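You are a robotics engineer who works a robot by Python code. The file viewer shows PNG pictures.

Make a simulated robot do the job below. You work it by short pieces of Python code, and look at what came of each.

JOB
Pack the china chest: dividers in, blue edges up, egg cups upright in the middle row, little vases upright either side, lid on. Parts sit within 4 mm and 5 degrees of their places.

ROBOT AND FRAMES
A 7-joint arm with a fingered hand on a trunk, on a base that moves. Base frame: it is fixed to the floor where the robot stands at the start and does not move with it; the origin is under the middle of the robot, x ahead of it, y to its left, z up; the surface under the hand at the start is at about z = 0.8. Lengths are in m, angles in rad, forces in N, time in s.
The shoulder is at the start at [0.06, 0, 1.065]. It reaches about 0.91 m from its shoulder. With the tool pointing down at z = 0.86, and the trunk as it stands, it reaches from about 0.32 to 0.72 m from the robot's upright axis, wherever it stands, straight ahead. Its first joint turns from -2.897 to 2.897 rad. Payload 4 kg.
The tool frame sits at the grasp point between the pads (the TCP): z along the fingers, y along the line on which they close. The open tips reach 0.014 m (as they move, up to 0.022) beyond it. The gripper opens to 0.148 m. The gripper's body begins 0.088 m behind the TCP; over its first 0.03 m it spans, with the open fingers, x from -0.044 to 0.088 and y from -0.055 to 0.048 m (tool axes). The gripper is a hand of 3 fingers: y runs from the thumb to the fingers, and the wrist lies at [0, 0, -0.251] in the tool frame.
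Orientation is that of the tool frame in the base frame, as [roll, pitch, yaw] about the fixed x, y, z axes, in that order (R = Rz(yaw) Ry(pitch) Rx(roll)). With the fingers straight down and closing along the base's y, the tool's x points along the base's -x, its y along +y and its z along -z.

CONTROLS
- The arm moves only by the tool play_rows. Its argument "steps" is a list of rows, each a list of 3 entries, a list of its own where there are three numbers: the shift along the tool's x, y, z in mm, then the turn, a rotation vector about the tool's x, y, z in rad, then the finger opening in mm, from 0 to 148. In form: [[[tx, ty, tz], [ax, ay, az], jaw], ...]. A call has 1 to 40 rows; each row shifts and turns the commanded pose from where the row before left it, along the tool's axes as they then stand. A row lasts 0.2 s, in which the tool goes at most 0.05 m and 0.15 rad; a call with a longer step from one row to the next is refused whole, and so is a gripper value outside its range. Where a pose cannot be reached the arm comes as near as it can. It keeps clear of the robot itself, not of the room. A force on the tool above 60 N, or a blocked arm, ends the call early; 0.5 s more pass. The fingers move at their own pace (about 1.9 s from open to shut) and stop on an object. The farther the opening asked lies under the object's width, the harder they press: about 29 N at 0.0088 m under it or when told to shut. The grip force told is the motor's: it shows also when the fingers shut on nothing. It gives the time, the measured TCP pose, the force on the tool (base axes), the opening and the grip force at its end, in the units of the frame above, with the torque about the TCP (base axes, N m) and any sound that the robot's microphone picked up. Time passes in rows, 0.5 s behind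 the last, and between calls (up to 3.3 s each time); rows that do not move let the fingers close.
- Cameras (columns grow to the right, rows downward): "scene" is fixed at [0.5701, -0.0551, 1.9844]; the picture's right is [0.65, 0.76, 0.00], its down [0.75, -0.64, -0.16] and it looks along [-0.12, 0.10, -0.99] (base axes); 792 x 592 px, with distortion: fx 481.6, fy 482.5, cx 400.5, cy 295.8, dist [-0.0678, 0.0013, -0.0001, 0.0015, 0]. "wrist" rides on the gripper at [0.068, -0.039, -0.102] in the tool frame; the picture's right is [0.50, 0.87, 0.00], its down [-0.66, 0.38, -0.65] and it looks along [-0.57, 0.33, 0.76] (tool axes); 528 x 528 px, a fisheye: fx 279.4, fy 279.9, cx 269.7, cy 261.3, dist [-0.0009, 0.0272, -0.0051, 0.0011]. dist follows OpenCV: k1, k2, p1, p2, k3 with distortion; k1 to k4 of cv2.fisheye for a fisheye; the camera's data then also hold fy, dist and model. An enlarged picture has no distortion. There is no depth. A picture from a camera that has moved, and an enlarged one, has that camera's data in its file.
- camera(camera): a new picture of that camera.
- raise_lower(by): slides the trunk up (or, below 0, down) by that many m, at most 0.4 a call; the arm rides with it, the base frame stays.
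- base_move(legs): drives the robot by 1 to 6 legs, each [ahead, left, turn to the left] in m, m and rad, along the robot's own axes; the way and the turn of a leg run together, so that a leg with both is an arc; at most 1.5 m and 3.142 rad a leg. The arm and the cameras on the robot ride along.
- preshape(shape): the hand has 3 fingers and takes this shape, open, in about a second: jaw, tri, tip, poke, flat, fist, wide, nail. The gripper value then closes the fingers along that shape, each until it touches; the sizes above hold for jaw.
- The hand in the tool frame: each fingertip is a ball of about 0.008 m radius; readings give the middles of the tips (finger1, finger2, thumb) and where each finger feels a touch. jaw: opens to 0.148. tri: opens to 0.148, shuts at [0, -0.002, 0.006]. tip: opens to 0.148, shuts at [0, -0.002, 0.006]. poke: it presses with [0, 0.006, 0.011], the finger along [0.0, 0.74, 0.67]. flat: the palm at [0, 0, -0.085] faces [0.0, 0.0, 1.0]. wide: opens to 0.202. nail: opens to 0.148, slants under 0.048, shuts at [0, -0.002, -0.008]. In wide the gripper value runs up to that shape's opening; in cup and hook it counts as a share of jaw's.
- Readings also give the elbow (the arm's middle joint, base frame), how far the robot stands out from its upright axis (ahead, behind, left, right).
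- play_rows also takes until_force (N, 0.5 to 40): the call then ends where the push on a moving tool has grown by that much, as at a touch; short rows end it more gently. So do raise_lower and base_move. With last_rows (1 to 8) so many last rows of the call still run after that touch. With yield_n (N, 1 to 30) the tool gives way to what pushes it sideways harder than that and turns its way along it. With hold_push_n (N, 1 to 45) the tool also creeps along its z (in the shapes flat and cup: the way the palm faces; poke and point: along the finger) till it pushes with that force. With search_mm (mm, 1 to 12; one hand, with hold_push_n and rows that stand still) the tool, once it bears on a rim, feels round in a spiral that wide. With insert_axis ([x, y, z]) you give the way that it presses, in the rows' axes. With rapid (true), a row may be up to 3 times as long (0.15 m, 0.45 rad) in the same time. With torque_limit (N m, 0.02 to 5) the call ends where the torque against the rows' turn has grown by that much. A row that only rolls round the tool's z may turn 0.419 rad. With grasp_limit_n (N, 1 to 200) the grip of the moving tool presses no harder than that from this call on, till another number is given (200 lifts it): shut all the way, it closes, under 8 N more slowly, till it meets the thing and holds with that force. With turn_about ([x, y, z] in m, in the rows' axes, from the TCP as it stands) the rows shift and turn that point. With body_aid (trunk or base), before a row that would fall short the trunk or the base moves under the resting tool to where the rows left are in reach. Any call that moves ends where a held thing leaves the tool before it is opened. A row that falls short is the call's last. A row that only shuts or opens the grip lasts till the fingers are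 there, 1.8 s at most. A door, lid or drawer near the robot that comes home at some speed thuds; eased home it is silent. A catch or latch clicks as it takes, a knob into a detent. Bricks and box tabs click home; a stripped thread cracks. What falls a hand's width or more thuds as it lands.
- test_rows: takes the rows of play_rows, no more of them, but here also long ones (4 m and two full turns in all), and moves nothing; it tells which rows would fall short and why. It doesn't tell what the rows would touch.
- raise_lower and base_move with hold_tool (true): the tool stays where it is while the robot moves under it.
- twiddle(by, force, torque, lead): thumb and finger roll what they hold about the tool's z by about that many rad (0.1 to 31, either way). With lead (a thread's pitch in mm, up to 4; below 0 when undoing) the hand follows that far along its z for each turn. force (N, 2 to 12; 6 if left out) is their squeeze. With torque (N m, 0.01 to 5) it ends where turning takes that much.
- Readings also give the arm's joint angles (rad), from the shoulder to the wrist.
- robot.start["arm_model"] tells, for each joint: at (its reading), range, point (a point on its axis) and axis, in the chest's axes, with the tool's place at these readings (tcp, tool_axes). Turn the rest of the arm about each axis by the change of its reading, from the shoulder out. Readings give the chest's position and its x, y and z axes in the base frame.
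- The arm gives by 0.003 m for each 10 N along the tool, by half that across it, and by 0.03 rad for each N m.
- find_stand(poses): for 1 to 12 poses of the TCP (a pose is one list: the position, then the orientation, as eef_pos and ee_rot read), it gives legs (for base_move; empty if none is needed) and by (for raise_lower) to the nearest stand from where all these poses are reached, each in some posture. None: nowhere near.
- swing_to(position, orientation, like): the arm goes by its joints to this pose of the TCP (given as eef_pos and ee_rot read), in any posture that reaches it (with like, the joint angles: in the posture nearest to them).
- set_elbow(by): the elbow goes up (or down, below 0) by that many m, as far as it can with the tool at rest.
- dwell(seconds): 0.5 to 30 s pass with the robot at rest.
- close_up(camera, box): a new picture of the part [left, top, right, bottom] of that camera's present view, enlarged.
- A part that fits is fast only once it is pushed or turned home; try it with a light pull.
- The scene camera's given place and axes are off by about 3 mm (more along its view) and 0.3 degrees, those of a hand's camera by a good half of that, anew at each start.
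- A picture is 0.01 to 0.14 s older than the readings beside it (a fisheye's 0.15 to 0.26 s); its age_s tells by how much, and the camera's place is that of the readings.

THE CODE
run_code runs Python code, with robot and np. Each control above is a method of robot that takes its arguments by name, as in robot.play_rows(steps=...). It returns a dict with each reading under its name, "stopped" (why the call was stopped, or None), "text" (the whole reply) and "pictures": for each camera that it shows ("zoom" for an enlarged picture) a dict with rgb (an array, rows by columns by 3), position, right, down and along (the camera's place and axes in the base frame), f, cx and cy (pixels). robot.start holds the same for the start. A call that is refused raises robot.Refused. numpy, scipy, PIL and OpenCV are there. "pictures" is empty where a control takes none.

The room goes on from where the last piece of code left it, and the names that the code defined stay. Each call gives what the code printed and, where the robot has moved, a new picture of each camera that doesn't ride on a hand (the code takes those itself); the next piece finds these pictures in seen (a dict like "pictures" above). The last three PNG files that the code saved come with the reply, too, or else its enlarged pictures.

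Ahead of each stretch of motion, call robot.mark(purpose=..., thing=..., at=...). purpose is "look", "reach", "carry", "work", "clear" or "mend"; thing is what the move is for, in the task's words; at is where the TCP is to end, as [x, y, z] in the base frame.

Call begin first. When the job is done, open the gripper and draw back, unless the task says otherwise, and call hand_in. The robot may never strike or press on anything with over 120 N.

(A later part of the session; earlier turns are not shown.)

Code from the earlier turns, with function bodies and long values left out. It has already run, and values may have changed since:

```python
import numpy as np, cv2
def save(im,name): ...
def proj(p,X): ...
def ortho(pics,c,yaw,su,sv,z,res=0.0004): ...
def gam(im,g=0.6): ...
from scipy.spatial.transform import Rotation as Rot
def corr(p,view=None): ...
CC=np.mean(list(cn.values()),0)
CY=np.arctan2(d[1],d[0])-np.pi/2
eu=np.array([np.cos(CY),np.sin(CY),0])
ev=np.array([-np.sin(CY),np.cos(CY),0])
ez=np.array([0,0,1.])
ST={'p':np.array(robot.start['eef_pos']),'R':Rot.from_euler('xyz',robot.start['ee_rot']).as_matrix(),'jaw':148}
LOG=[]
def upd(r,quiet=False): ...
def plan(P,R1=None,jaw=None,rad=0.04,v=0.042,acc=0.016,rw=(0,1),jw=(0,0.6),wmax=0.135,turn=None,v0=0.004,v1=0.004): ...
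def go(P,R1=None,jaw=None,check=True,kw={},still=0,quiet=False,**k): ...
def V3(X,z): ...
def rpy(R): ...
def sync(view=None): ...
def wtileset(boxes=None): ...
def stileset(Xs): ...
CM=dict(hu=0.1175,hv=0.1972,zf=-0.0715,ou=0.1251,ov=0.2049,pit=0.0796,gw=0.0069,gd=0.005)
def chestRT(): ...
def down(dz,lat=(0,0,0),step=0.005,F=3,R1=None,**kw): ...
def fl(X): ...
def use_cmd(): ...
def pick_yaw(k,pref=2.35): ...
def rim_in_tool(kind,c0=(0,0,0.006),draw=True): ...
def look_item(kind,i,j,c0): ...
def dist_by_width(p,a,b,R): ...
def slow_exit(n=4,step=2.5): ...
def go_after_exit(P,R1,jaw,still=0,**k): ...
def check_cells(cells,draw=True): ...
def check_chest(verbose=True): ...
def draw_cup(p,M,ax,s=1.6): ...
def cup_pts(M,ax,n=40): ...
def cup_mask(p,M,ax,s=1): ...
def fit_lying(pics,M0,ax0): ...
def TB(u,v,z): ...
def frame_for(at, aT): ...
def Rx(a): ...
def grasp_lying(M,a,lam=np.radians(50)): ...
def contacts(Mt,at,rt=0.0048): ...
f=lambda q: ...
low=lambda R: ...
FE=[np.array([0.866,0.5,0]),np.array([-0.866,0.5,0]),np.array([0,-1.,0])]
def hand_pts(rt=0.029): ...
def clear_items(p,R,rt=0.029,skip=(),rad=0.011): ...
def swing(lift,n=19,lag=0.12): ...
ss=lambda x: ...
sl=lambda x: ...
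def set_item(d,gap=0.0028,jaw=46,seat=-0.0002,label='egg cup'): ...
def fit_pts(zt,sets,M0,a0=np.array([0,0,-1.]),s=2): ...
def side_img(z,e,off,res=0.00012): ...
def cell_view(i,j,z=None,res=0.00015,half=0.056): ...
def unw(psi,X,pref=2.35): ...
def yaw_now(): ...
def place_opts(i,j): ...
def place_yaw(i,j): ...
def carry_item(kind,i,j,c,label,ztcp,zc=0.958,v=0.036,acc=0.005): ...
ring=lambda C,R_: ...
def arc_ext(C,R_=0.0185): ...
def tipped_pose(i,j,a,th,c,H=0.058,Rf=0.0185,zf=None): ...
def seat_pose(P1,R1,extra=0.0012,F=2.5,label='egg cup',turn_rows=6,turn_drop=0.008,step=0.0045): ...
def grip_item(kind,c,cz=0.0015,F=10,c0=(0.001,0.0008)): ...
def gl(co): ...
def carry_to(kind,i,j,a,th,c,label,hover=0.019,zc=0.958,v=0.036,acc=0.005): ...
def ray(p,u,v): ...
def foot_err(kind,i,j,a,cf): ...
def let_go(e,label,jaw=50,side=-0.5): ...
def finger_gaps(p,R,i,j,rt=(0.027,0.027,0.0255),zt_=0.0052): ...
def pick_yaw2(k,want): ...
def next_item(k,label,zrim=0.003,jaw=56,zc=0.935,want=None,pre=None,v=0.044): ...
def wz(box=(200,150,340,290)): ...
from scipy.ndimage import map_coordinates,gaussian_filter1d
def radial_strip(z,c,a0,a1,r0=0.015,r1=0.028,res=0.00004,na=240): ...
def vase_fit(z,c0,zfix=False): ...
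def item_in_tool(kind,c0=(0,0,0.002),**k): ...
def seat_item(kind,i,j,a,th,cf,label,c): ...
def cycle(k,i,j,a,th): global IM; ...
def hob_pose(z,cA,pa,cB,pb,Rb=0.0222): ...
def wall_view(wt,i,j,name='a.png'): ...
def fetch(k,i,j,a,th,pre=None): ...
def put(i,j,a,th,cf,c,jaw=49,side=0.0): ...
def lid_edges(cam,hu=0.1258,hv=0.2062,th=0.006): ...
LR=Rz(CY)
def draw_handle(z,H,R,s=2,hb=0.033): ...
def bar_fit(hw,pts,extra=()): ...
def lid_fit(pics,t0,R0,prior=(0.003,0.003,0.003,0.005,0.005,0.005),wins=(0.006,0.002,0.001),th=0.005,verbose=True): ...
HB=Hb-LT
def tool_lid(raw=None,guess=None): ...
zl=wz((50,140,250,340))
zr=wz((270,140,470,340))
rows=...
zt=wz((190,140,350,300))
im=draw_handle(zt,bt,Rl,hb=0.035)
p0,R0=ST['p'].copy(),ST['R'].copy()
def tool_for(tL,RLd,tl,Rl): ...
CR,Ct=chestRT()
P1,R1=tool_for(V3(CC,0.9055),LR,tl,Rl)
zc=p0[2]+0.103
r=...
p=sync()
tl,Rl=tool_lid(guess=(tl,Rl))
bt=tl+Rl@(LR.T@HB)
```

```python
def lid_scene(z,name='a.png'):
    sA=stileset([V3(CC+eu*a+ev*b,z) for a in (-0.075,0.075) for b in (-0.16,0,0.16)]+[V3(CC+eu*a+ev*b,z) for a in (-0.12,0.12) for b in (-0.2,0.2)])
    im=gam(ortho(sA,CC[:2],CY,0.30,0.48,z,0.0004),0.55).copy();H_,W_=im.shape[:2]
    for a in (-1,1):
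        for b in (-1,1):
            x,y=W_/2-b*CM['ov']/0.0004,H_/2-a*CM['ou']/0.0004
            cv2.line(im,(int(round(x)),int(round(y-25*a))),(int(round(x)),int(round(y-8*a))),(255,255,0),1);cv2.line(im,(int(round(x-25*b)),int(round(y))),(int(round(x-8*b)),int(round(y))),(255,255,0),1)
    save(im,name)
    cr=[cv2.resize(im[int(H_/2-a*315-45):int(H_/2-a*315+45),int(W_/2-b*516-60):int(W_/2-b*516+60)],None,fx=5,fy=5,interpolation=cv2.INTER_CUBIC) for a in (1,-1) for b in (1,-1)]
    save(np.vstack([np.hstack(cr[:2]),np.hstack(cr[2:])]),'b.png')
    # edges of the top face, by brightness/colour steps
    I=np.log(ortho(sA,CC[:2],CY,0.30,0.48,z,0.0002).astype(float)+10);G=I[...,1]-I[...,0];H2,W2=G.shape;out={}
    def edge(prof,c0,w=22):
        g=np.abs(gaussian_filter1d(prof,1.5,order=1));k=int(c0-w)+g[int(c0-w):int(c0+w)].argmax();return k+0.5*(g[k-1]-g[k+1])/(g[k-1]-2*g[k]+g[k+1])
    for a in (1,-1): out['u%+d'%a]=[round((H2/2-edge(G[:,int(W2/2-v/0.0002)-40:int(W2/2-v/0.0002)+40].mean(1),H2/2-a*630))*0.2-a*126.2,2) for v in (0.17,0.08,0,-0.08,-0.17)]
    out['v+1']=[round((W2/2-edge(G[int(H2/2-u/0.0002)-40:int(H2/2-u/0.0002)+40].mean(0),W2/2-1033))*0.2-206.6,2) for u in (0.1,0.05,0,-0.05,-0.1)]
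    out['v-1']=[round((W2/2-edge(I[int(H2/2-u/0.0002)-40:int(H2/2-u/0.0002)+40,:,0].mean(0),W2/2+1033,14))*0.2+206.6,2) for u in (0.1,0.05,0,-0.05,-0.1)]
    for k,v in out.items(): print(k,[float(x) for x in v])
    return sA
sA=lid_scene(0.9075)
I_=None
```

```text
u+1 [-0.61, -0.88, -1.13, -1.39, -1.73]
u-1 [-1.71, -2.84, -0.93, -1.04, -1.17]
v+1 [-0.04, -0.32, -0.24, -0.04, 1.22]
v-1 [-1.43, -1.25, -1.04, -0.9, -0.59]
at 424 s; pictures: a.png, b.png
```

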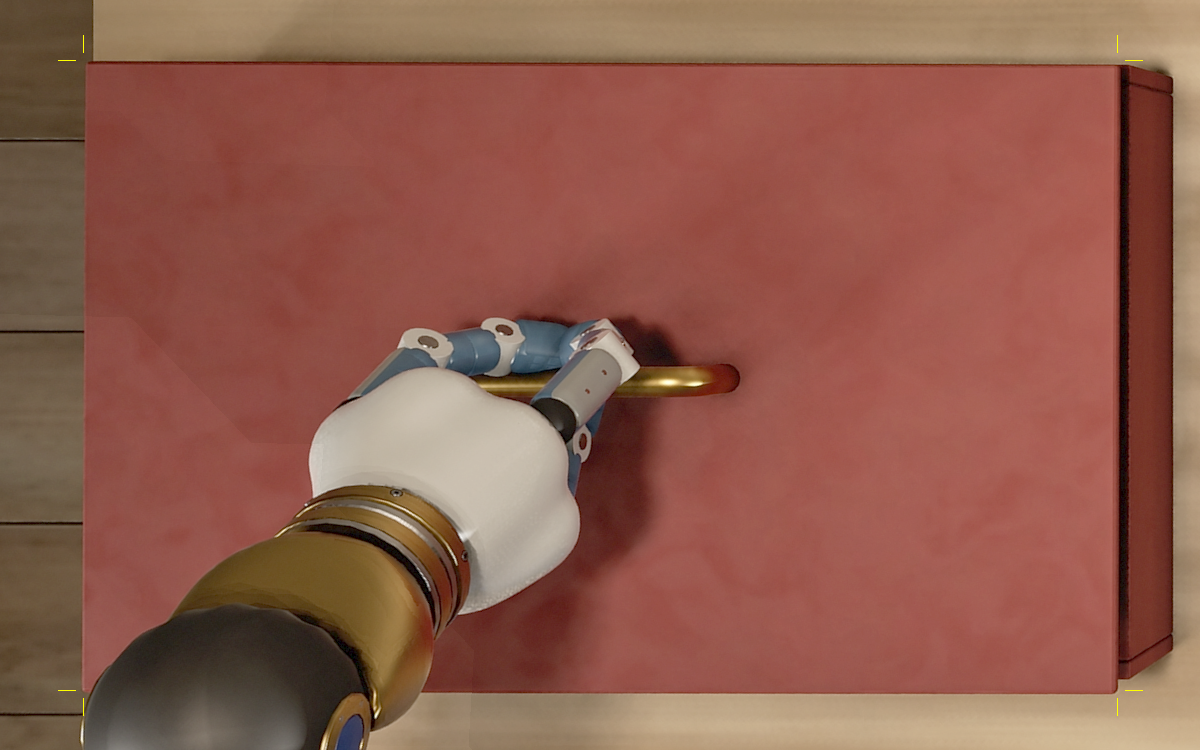

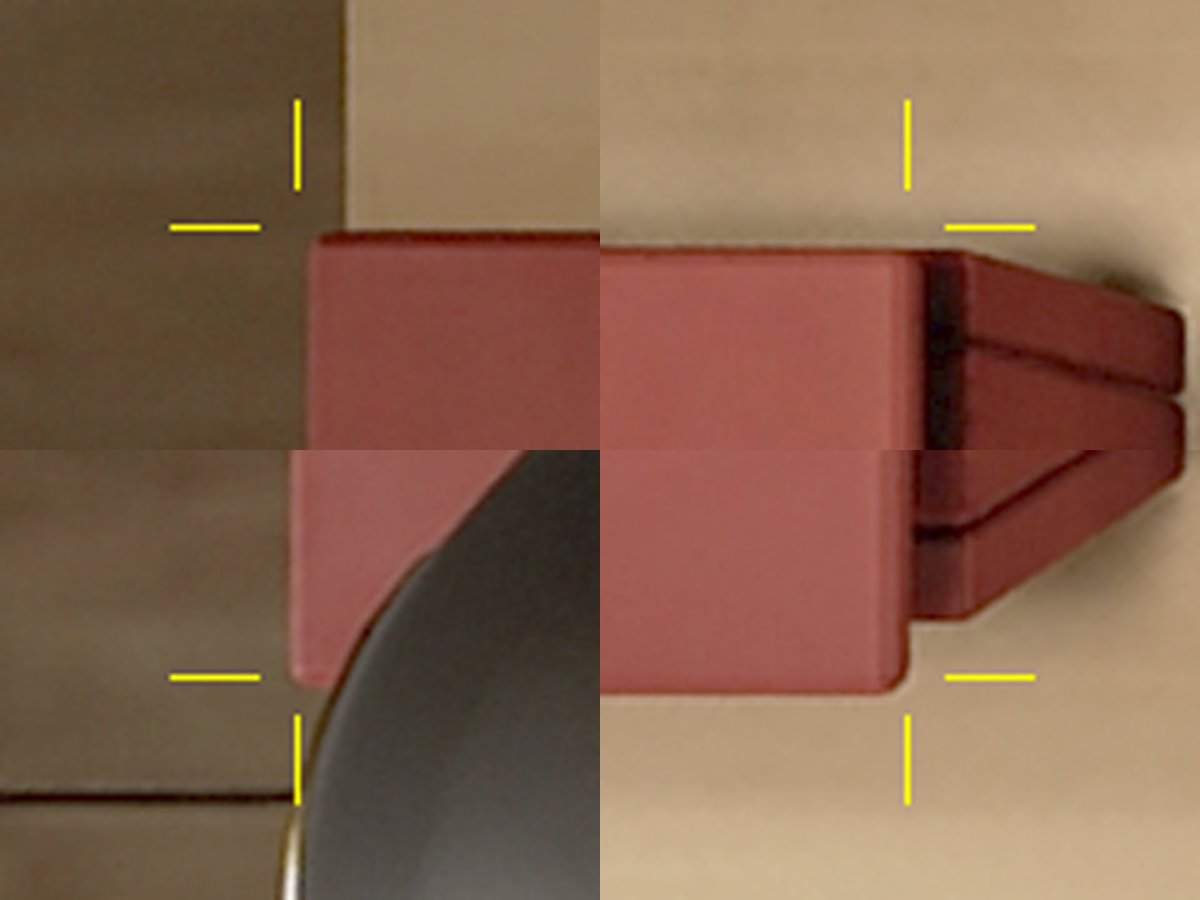

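```python
use_cmd();R1=Rot.from_rotvec(CR@np.array([-0.004,0.003,0.003])).as_matrix()@ST['R']
lat=eu*0.0010+ev*0.0003-(R1-ST['R'])@tl;lat[2]=0
robot.mark(purpose='carry',thing='lid',at=fl(ST['p']+lat-ez*0.02))
r=down(0.024,lat=lat,step=0.003,F=3,R1=R1);print(r['fingertips'])
p=sync();tl,Rl=tool_lid(guess=(tl,Rl));bt=tl+Rl@(LR.T@HB);print('lid in tool',tl*1e3,'bar',bt*1e3)
la=CR.T@(ST['p']+ST['R']@tl-Ct);print('lid by arm',la*1e3,Rot.from_matrix(CR.T@ST['R']@Rl).as_rotvec()*1e3)
sA=lid_scene(0.8804+la[2])
```

```text
t 426.6 p [0.4749, 0.4103, 0.9163] rot [2.727, -0.009, 1.669] F [0.7, 0.8, -4.1] T [0.04, -0.03, -0.01] gap 0.0114 gf 29.0 stop stopped in row 8: the force on the tool changed by as much as was asked; the commanded pose now lies on the row's line, as far along as the tool got
    touch: [-, -, [0.0003, -0.0118, 0.0006]]
[[0.0048, 0.0017, 0.0041], [-0.004, 0.001, 0.0039], [-0.0001, -0.0152, 0.0043]]
lid [ 0.37  1.12  0.87 -7.68  0.2  -4.39] n [19 14 33  3] med 0.08 sd [0.32 0.55 0.17 1.02 2.32 1.4 ]
lid in tool [  0.9636333  -19.39220131  24.85692005] bar [ 1.88955443 -5.86914804 -7.19291522]
lid by arm [0.02142086 1.1133137  6.40605589] [-4.78920796 -0.65882079 -7.25379157]
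u+1 [0.48, 0.1, -0.08, -0.34, -0.58]
u-1 [-2.08, -3.73, 0.45, 0.24, 0.12]
v+1 [-0.41, -0.34, -0.4, -0.29, -0.22]
v-1 [0.78, 0.86, 1.0, 1.02, 1.13]
at 427 s; pictures: scene, a.png, b.png
```

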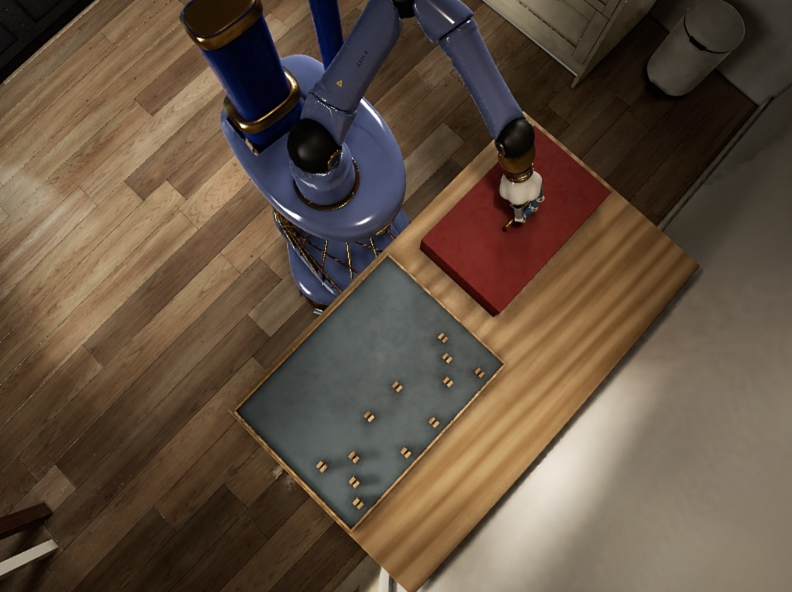

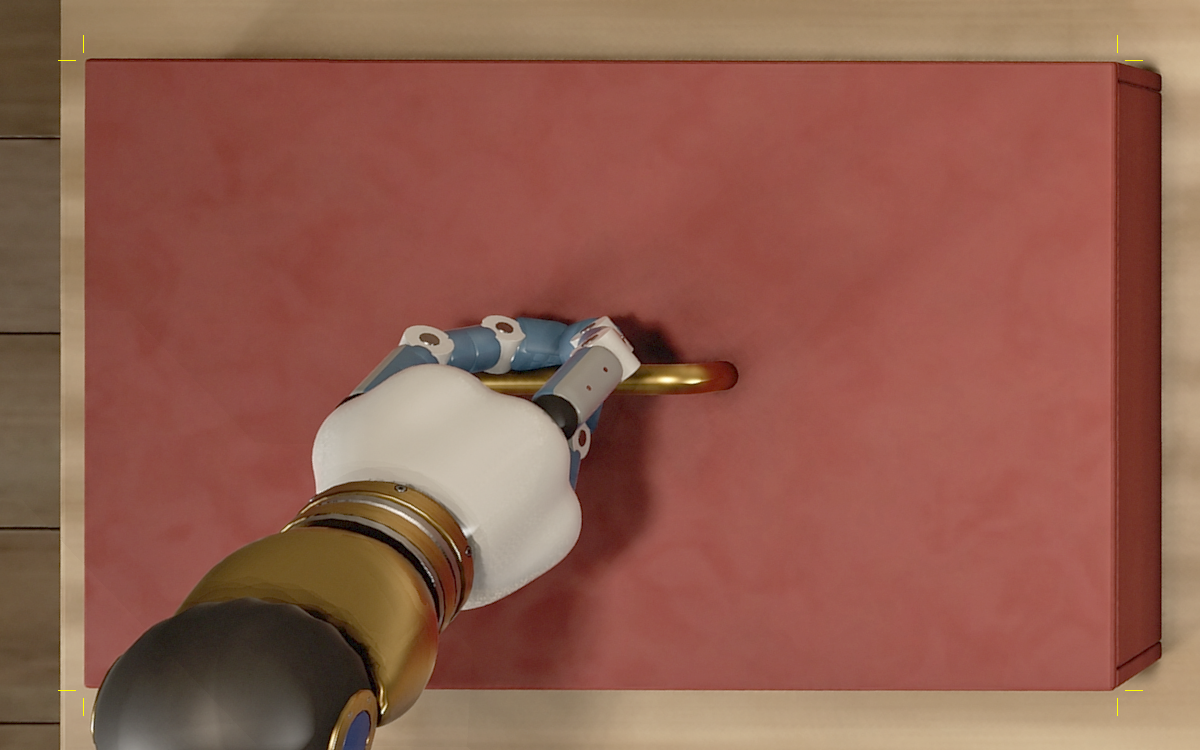

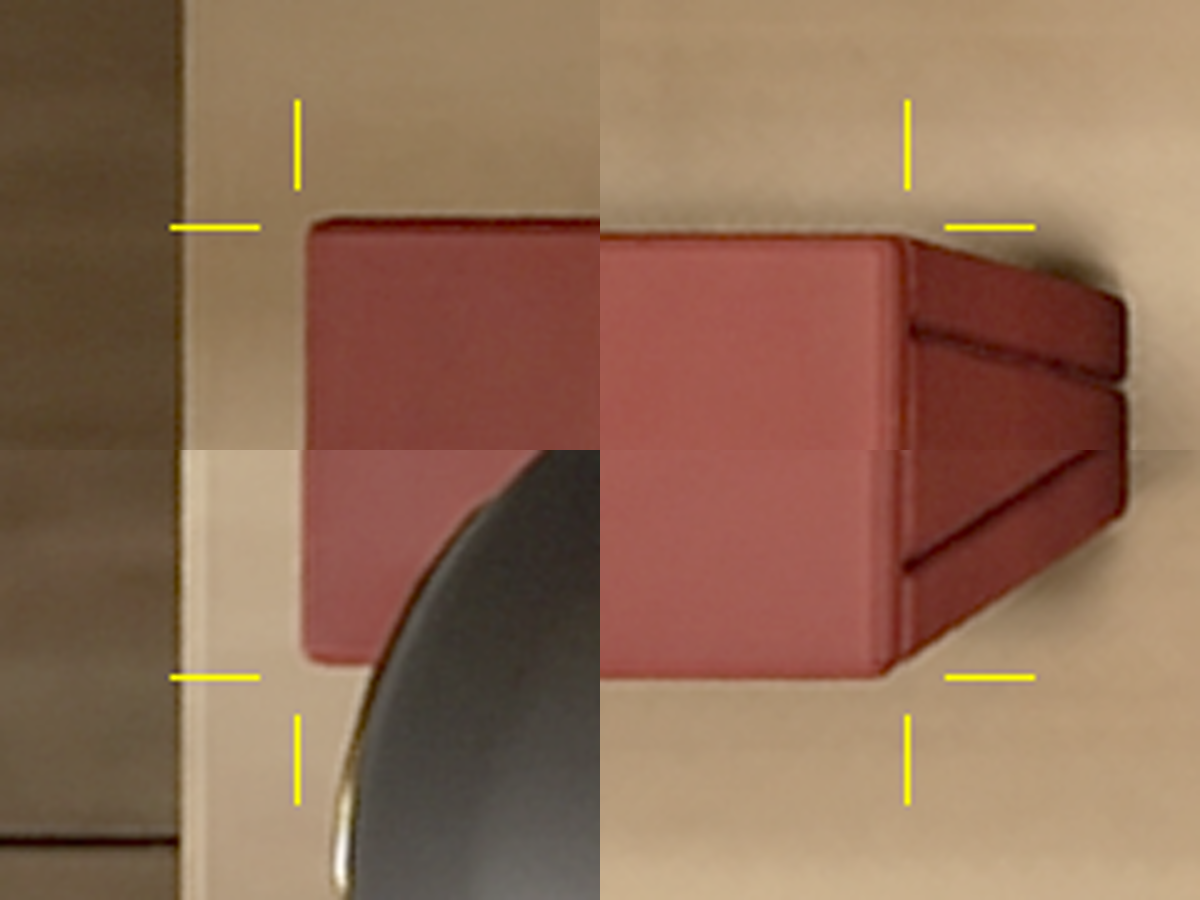

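```python
use_cmd();robot.mark(purpose='work',thing='lid',at=fl(ST['p']-ez*0.004))
r=down(0.006,step=0.0015,F=10);print(r['fingertips'])
p=sync();tl,Rl=tool_lid(guess=(tl,Rl));bt=tl+Rl@(LR.T@HB);print('lid in tool',tl*1e3,'bar',bt*1e3)
la=CR.T@(ST['p']+ST['R']@tl-Ct);print('lid by arm',la*1e3,Rot.from_matrix(CR.T@ST['R']@Rl).as_rotvec()*1e3)
sA=lid_scene(0.8804+0.006)
```

```text
t 427.9 p [0.4756, 0.409, 0.9123] rot [2.725, -0.004, 1.668] F [1.6, 2.3, 0.4] T [0.0, 0.02, 0.0] gap 0.0113 gf 29.2 stop None
    touch: [-, -, [0.0006, -0.0087, -0.003]]
[[0.0048, 0.001, 0.0034], [-0.0041, 0.0001, 0.004], [-0.0006, -0.0111, 0.0015]]
lid [-0.88 -0.89  4.79  1.81  2.07  3.66] n [15 15 33  2] med 0.02 sd [0.33 0.74 0.15 1.3  2.17 2.13]
lid in tool [  0.11956084 -18.28047183  20.10834434] bar [  0.98102445  -4.69223937 -11.91571006]
lid by arm [ 0.46451457 -0.15871099  5.44525459] [-1.02503363 -1.22432671 -4.91660546]
u+1 [0.32, -0.07, -0.25, -0.55, -0.68]
u-1 [-1.39, -3.94, 0.29, 0.11, -0.11]
v+1 [-0.63, -0.47, -0.42, -0.23, -0.06]
v-1 [0.67, 0.76, 0.92, 1.03, 1.16]
at 428 s; pictures: scene, a.png, b.png
```

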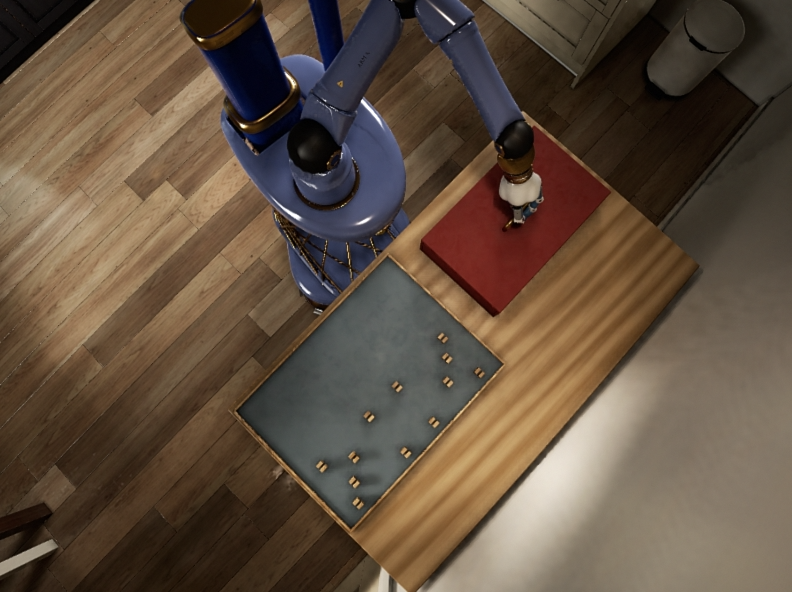

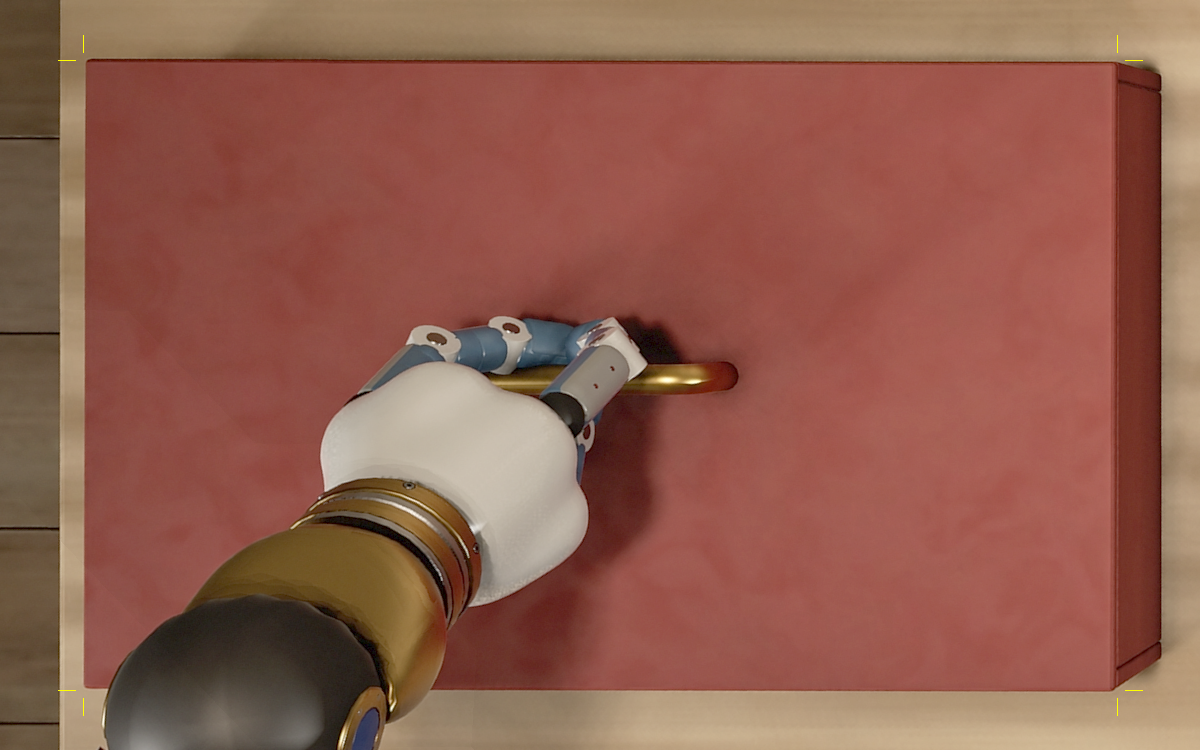

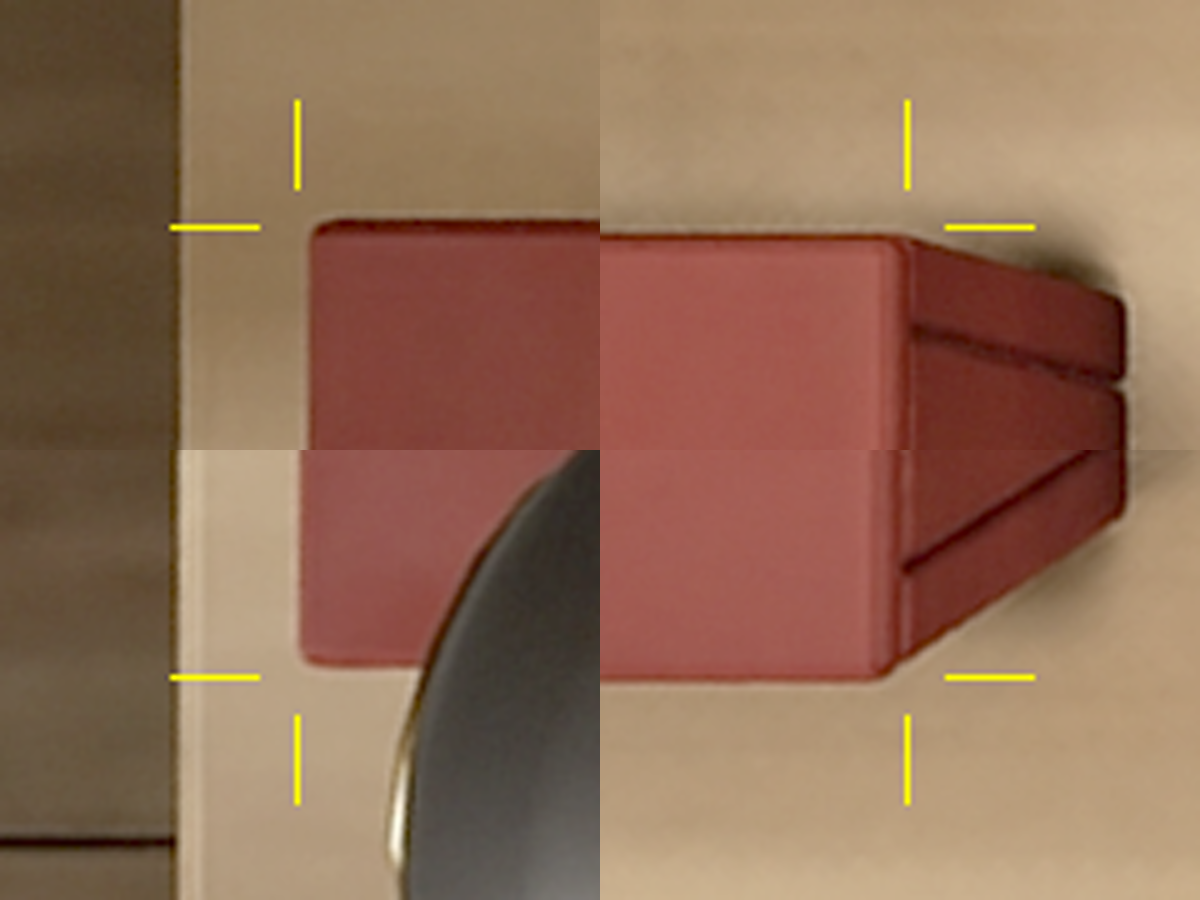

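```python
use_cmd();Pend=ST['p']-ST['R'][:,2]*0.06+ez*0.05
robot.mark(purpose='clear',thing='lid',at=fl(Pend))
pre=[[[0,0,0],[0,0,0],39],[[0,-1.0,-4],[0,0,0],39]]
ST['p']=ST['p']+ST['R']@np.array([0,-0.001,-0.004]);ST['jaw']=39
rows,j1=plan([ST['p']-ST['R'][:,2]*0.056,Pend],None,90,rad=0.03,v=0.03,acc=0.006,jw=(0.25,1))
t=robot.test_rows(steps=pre+rows)['text'];assert t.startswith('every row'),t
r=upd(robot.play_rows(steps=pre+rows));ST['jaw']=j1
p=sync();wl=[corr(t_) for t_ in wtileset()]
tw,Rw_=lid_fit(wl,V3(CC,0.8864),LR);print('lid vs chest',CR.T@(tw-Ct)*1e3,Rot.from_matrix(CR.T@Rw_).as_rotvec()*1e3)
sA=lid_scene(0.8864);save(gam(p['rgb']),'c.png')
```

```text
t 432.1 p [0.4506, 0.4065, 1.015] rot [2.727, 0.003, 1.671] F [0.4, -0.8, 0.2] T [-0.01, 0.02, -0.01] gap 0.0895 gf 0.1 stop None
lid [-2.18  0.3   0.12 -0.82 -0.94 -3.73] n [24 21 46  9] med 0.07 sd [0.11 0.32 0.15 1.2  1.82 1.15]
lid vs chest [-2.17510436  0.29511114  6.0824968 ] [-0.81567493 -0.93898796 -3.73102086]
u+1 [0.24, -0.25, -0.55, -0.74, -0.79]
u-1 [-3.31, -8.37, 0.02, -0.28, -0.62]
v+1 [-0.99, -0.76, -0.64, -0.39, -0.15]
v-1 [0.14, 0.48, 0.68, 0.86, 1.06]
at 432 s; pictures: scene, a.png, b.png, c.png
```

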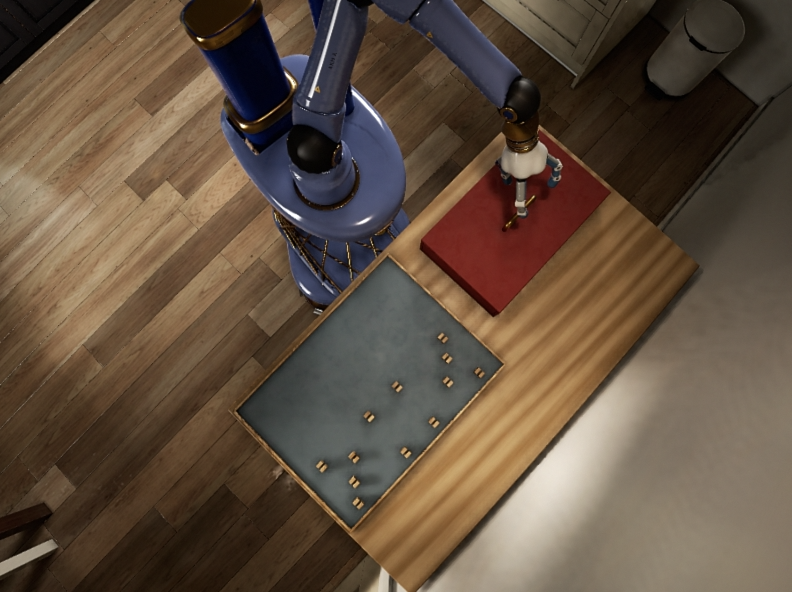

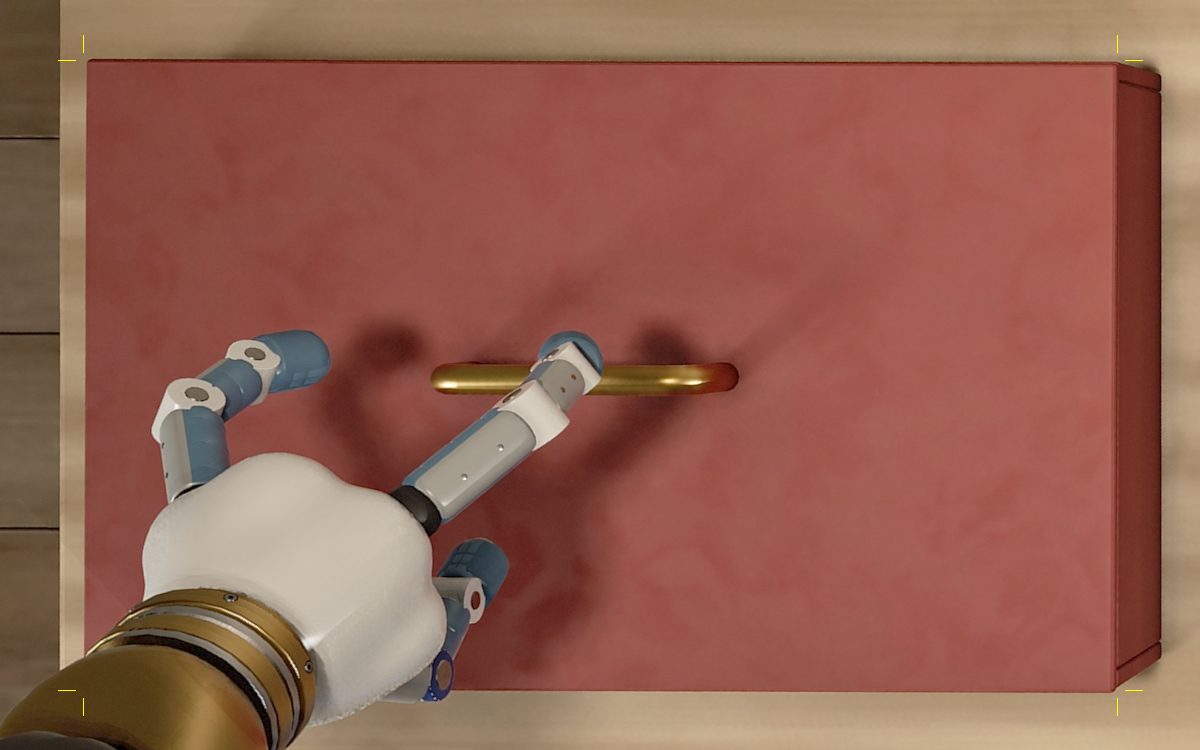

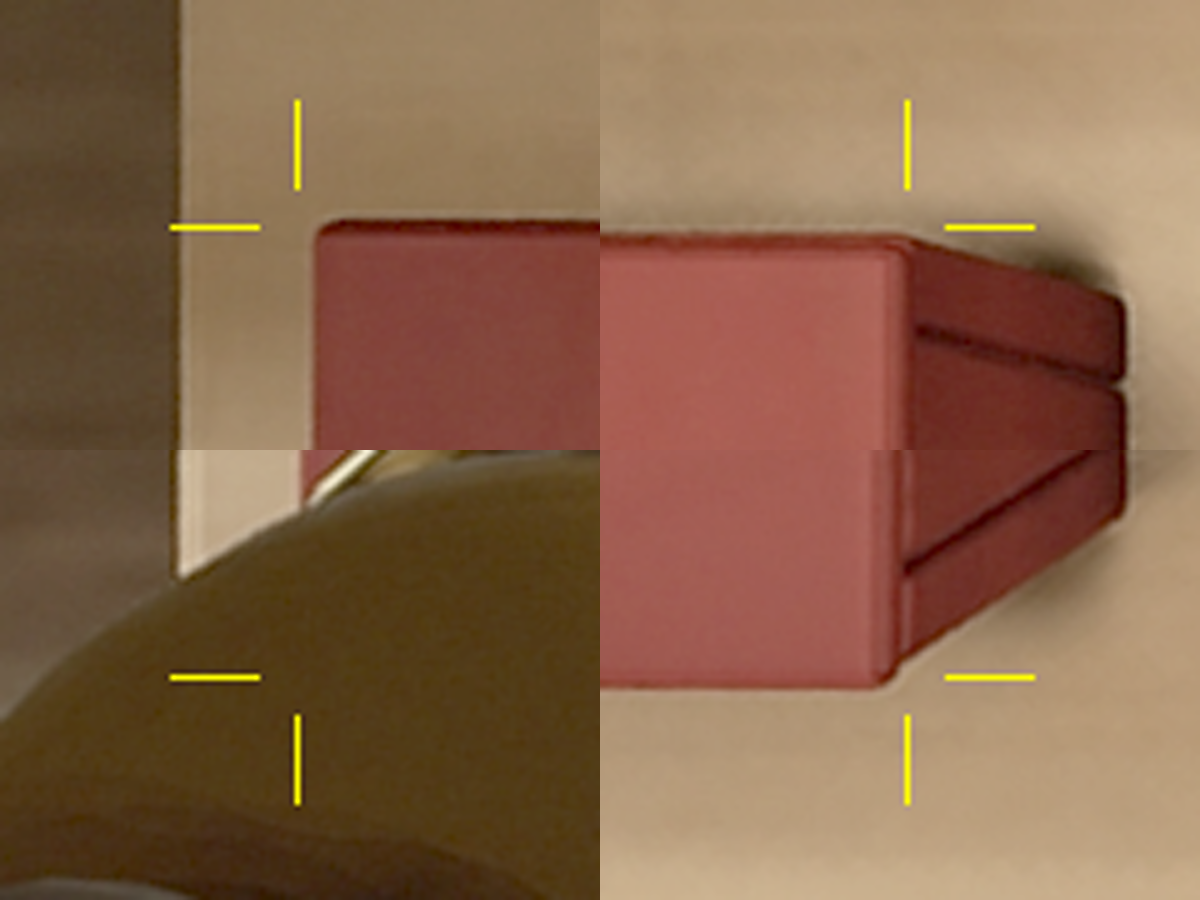

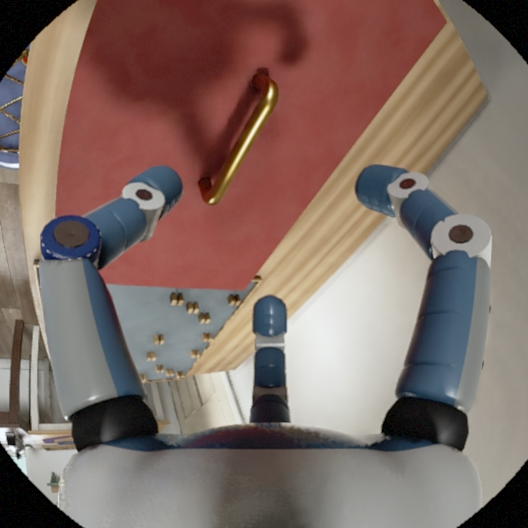

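Request:
hand_in()

```text
Handed in.
```

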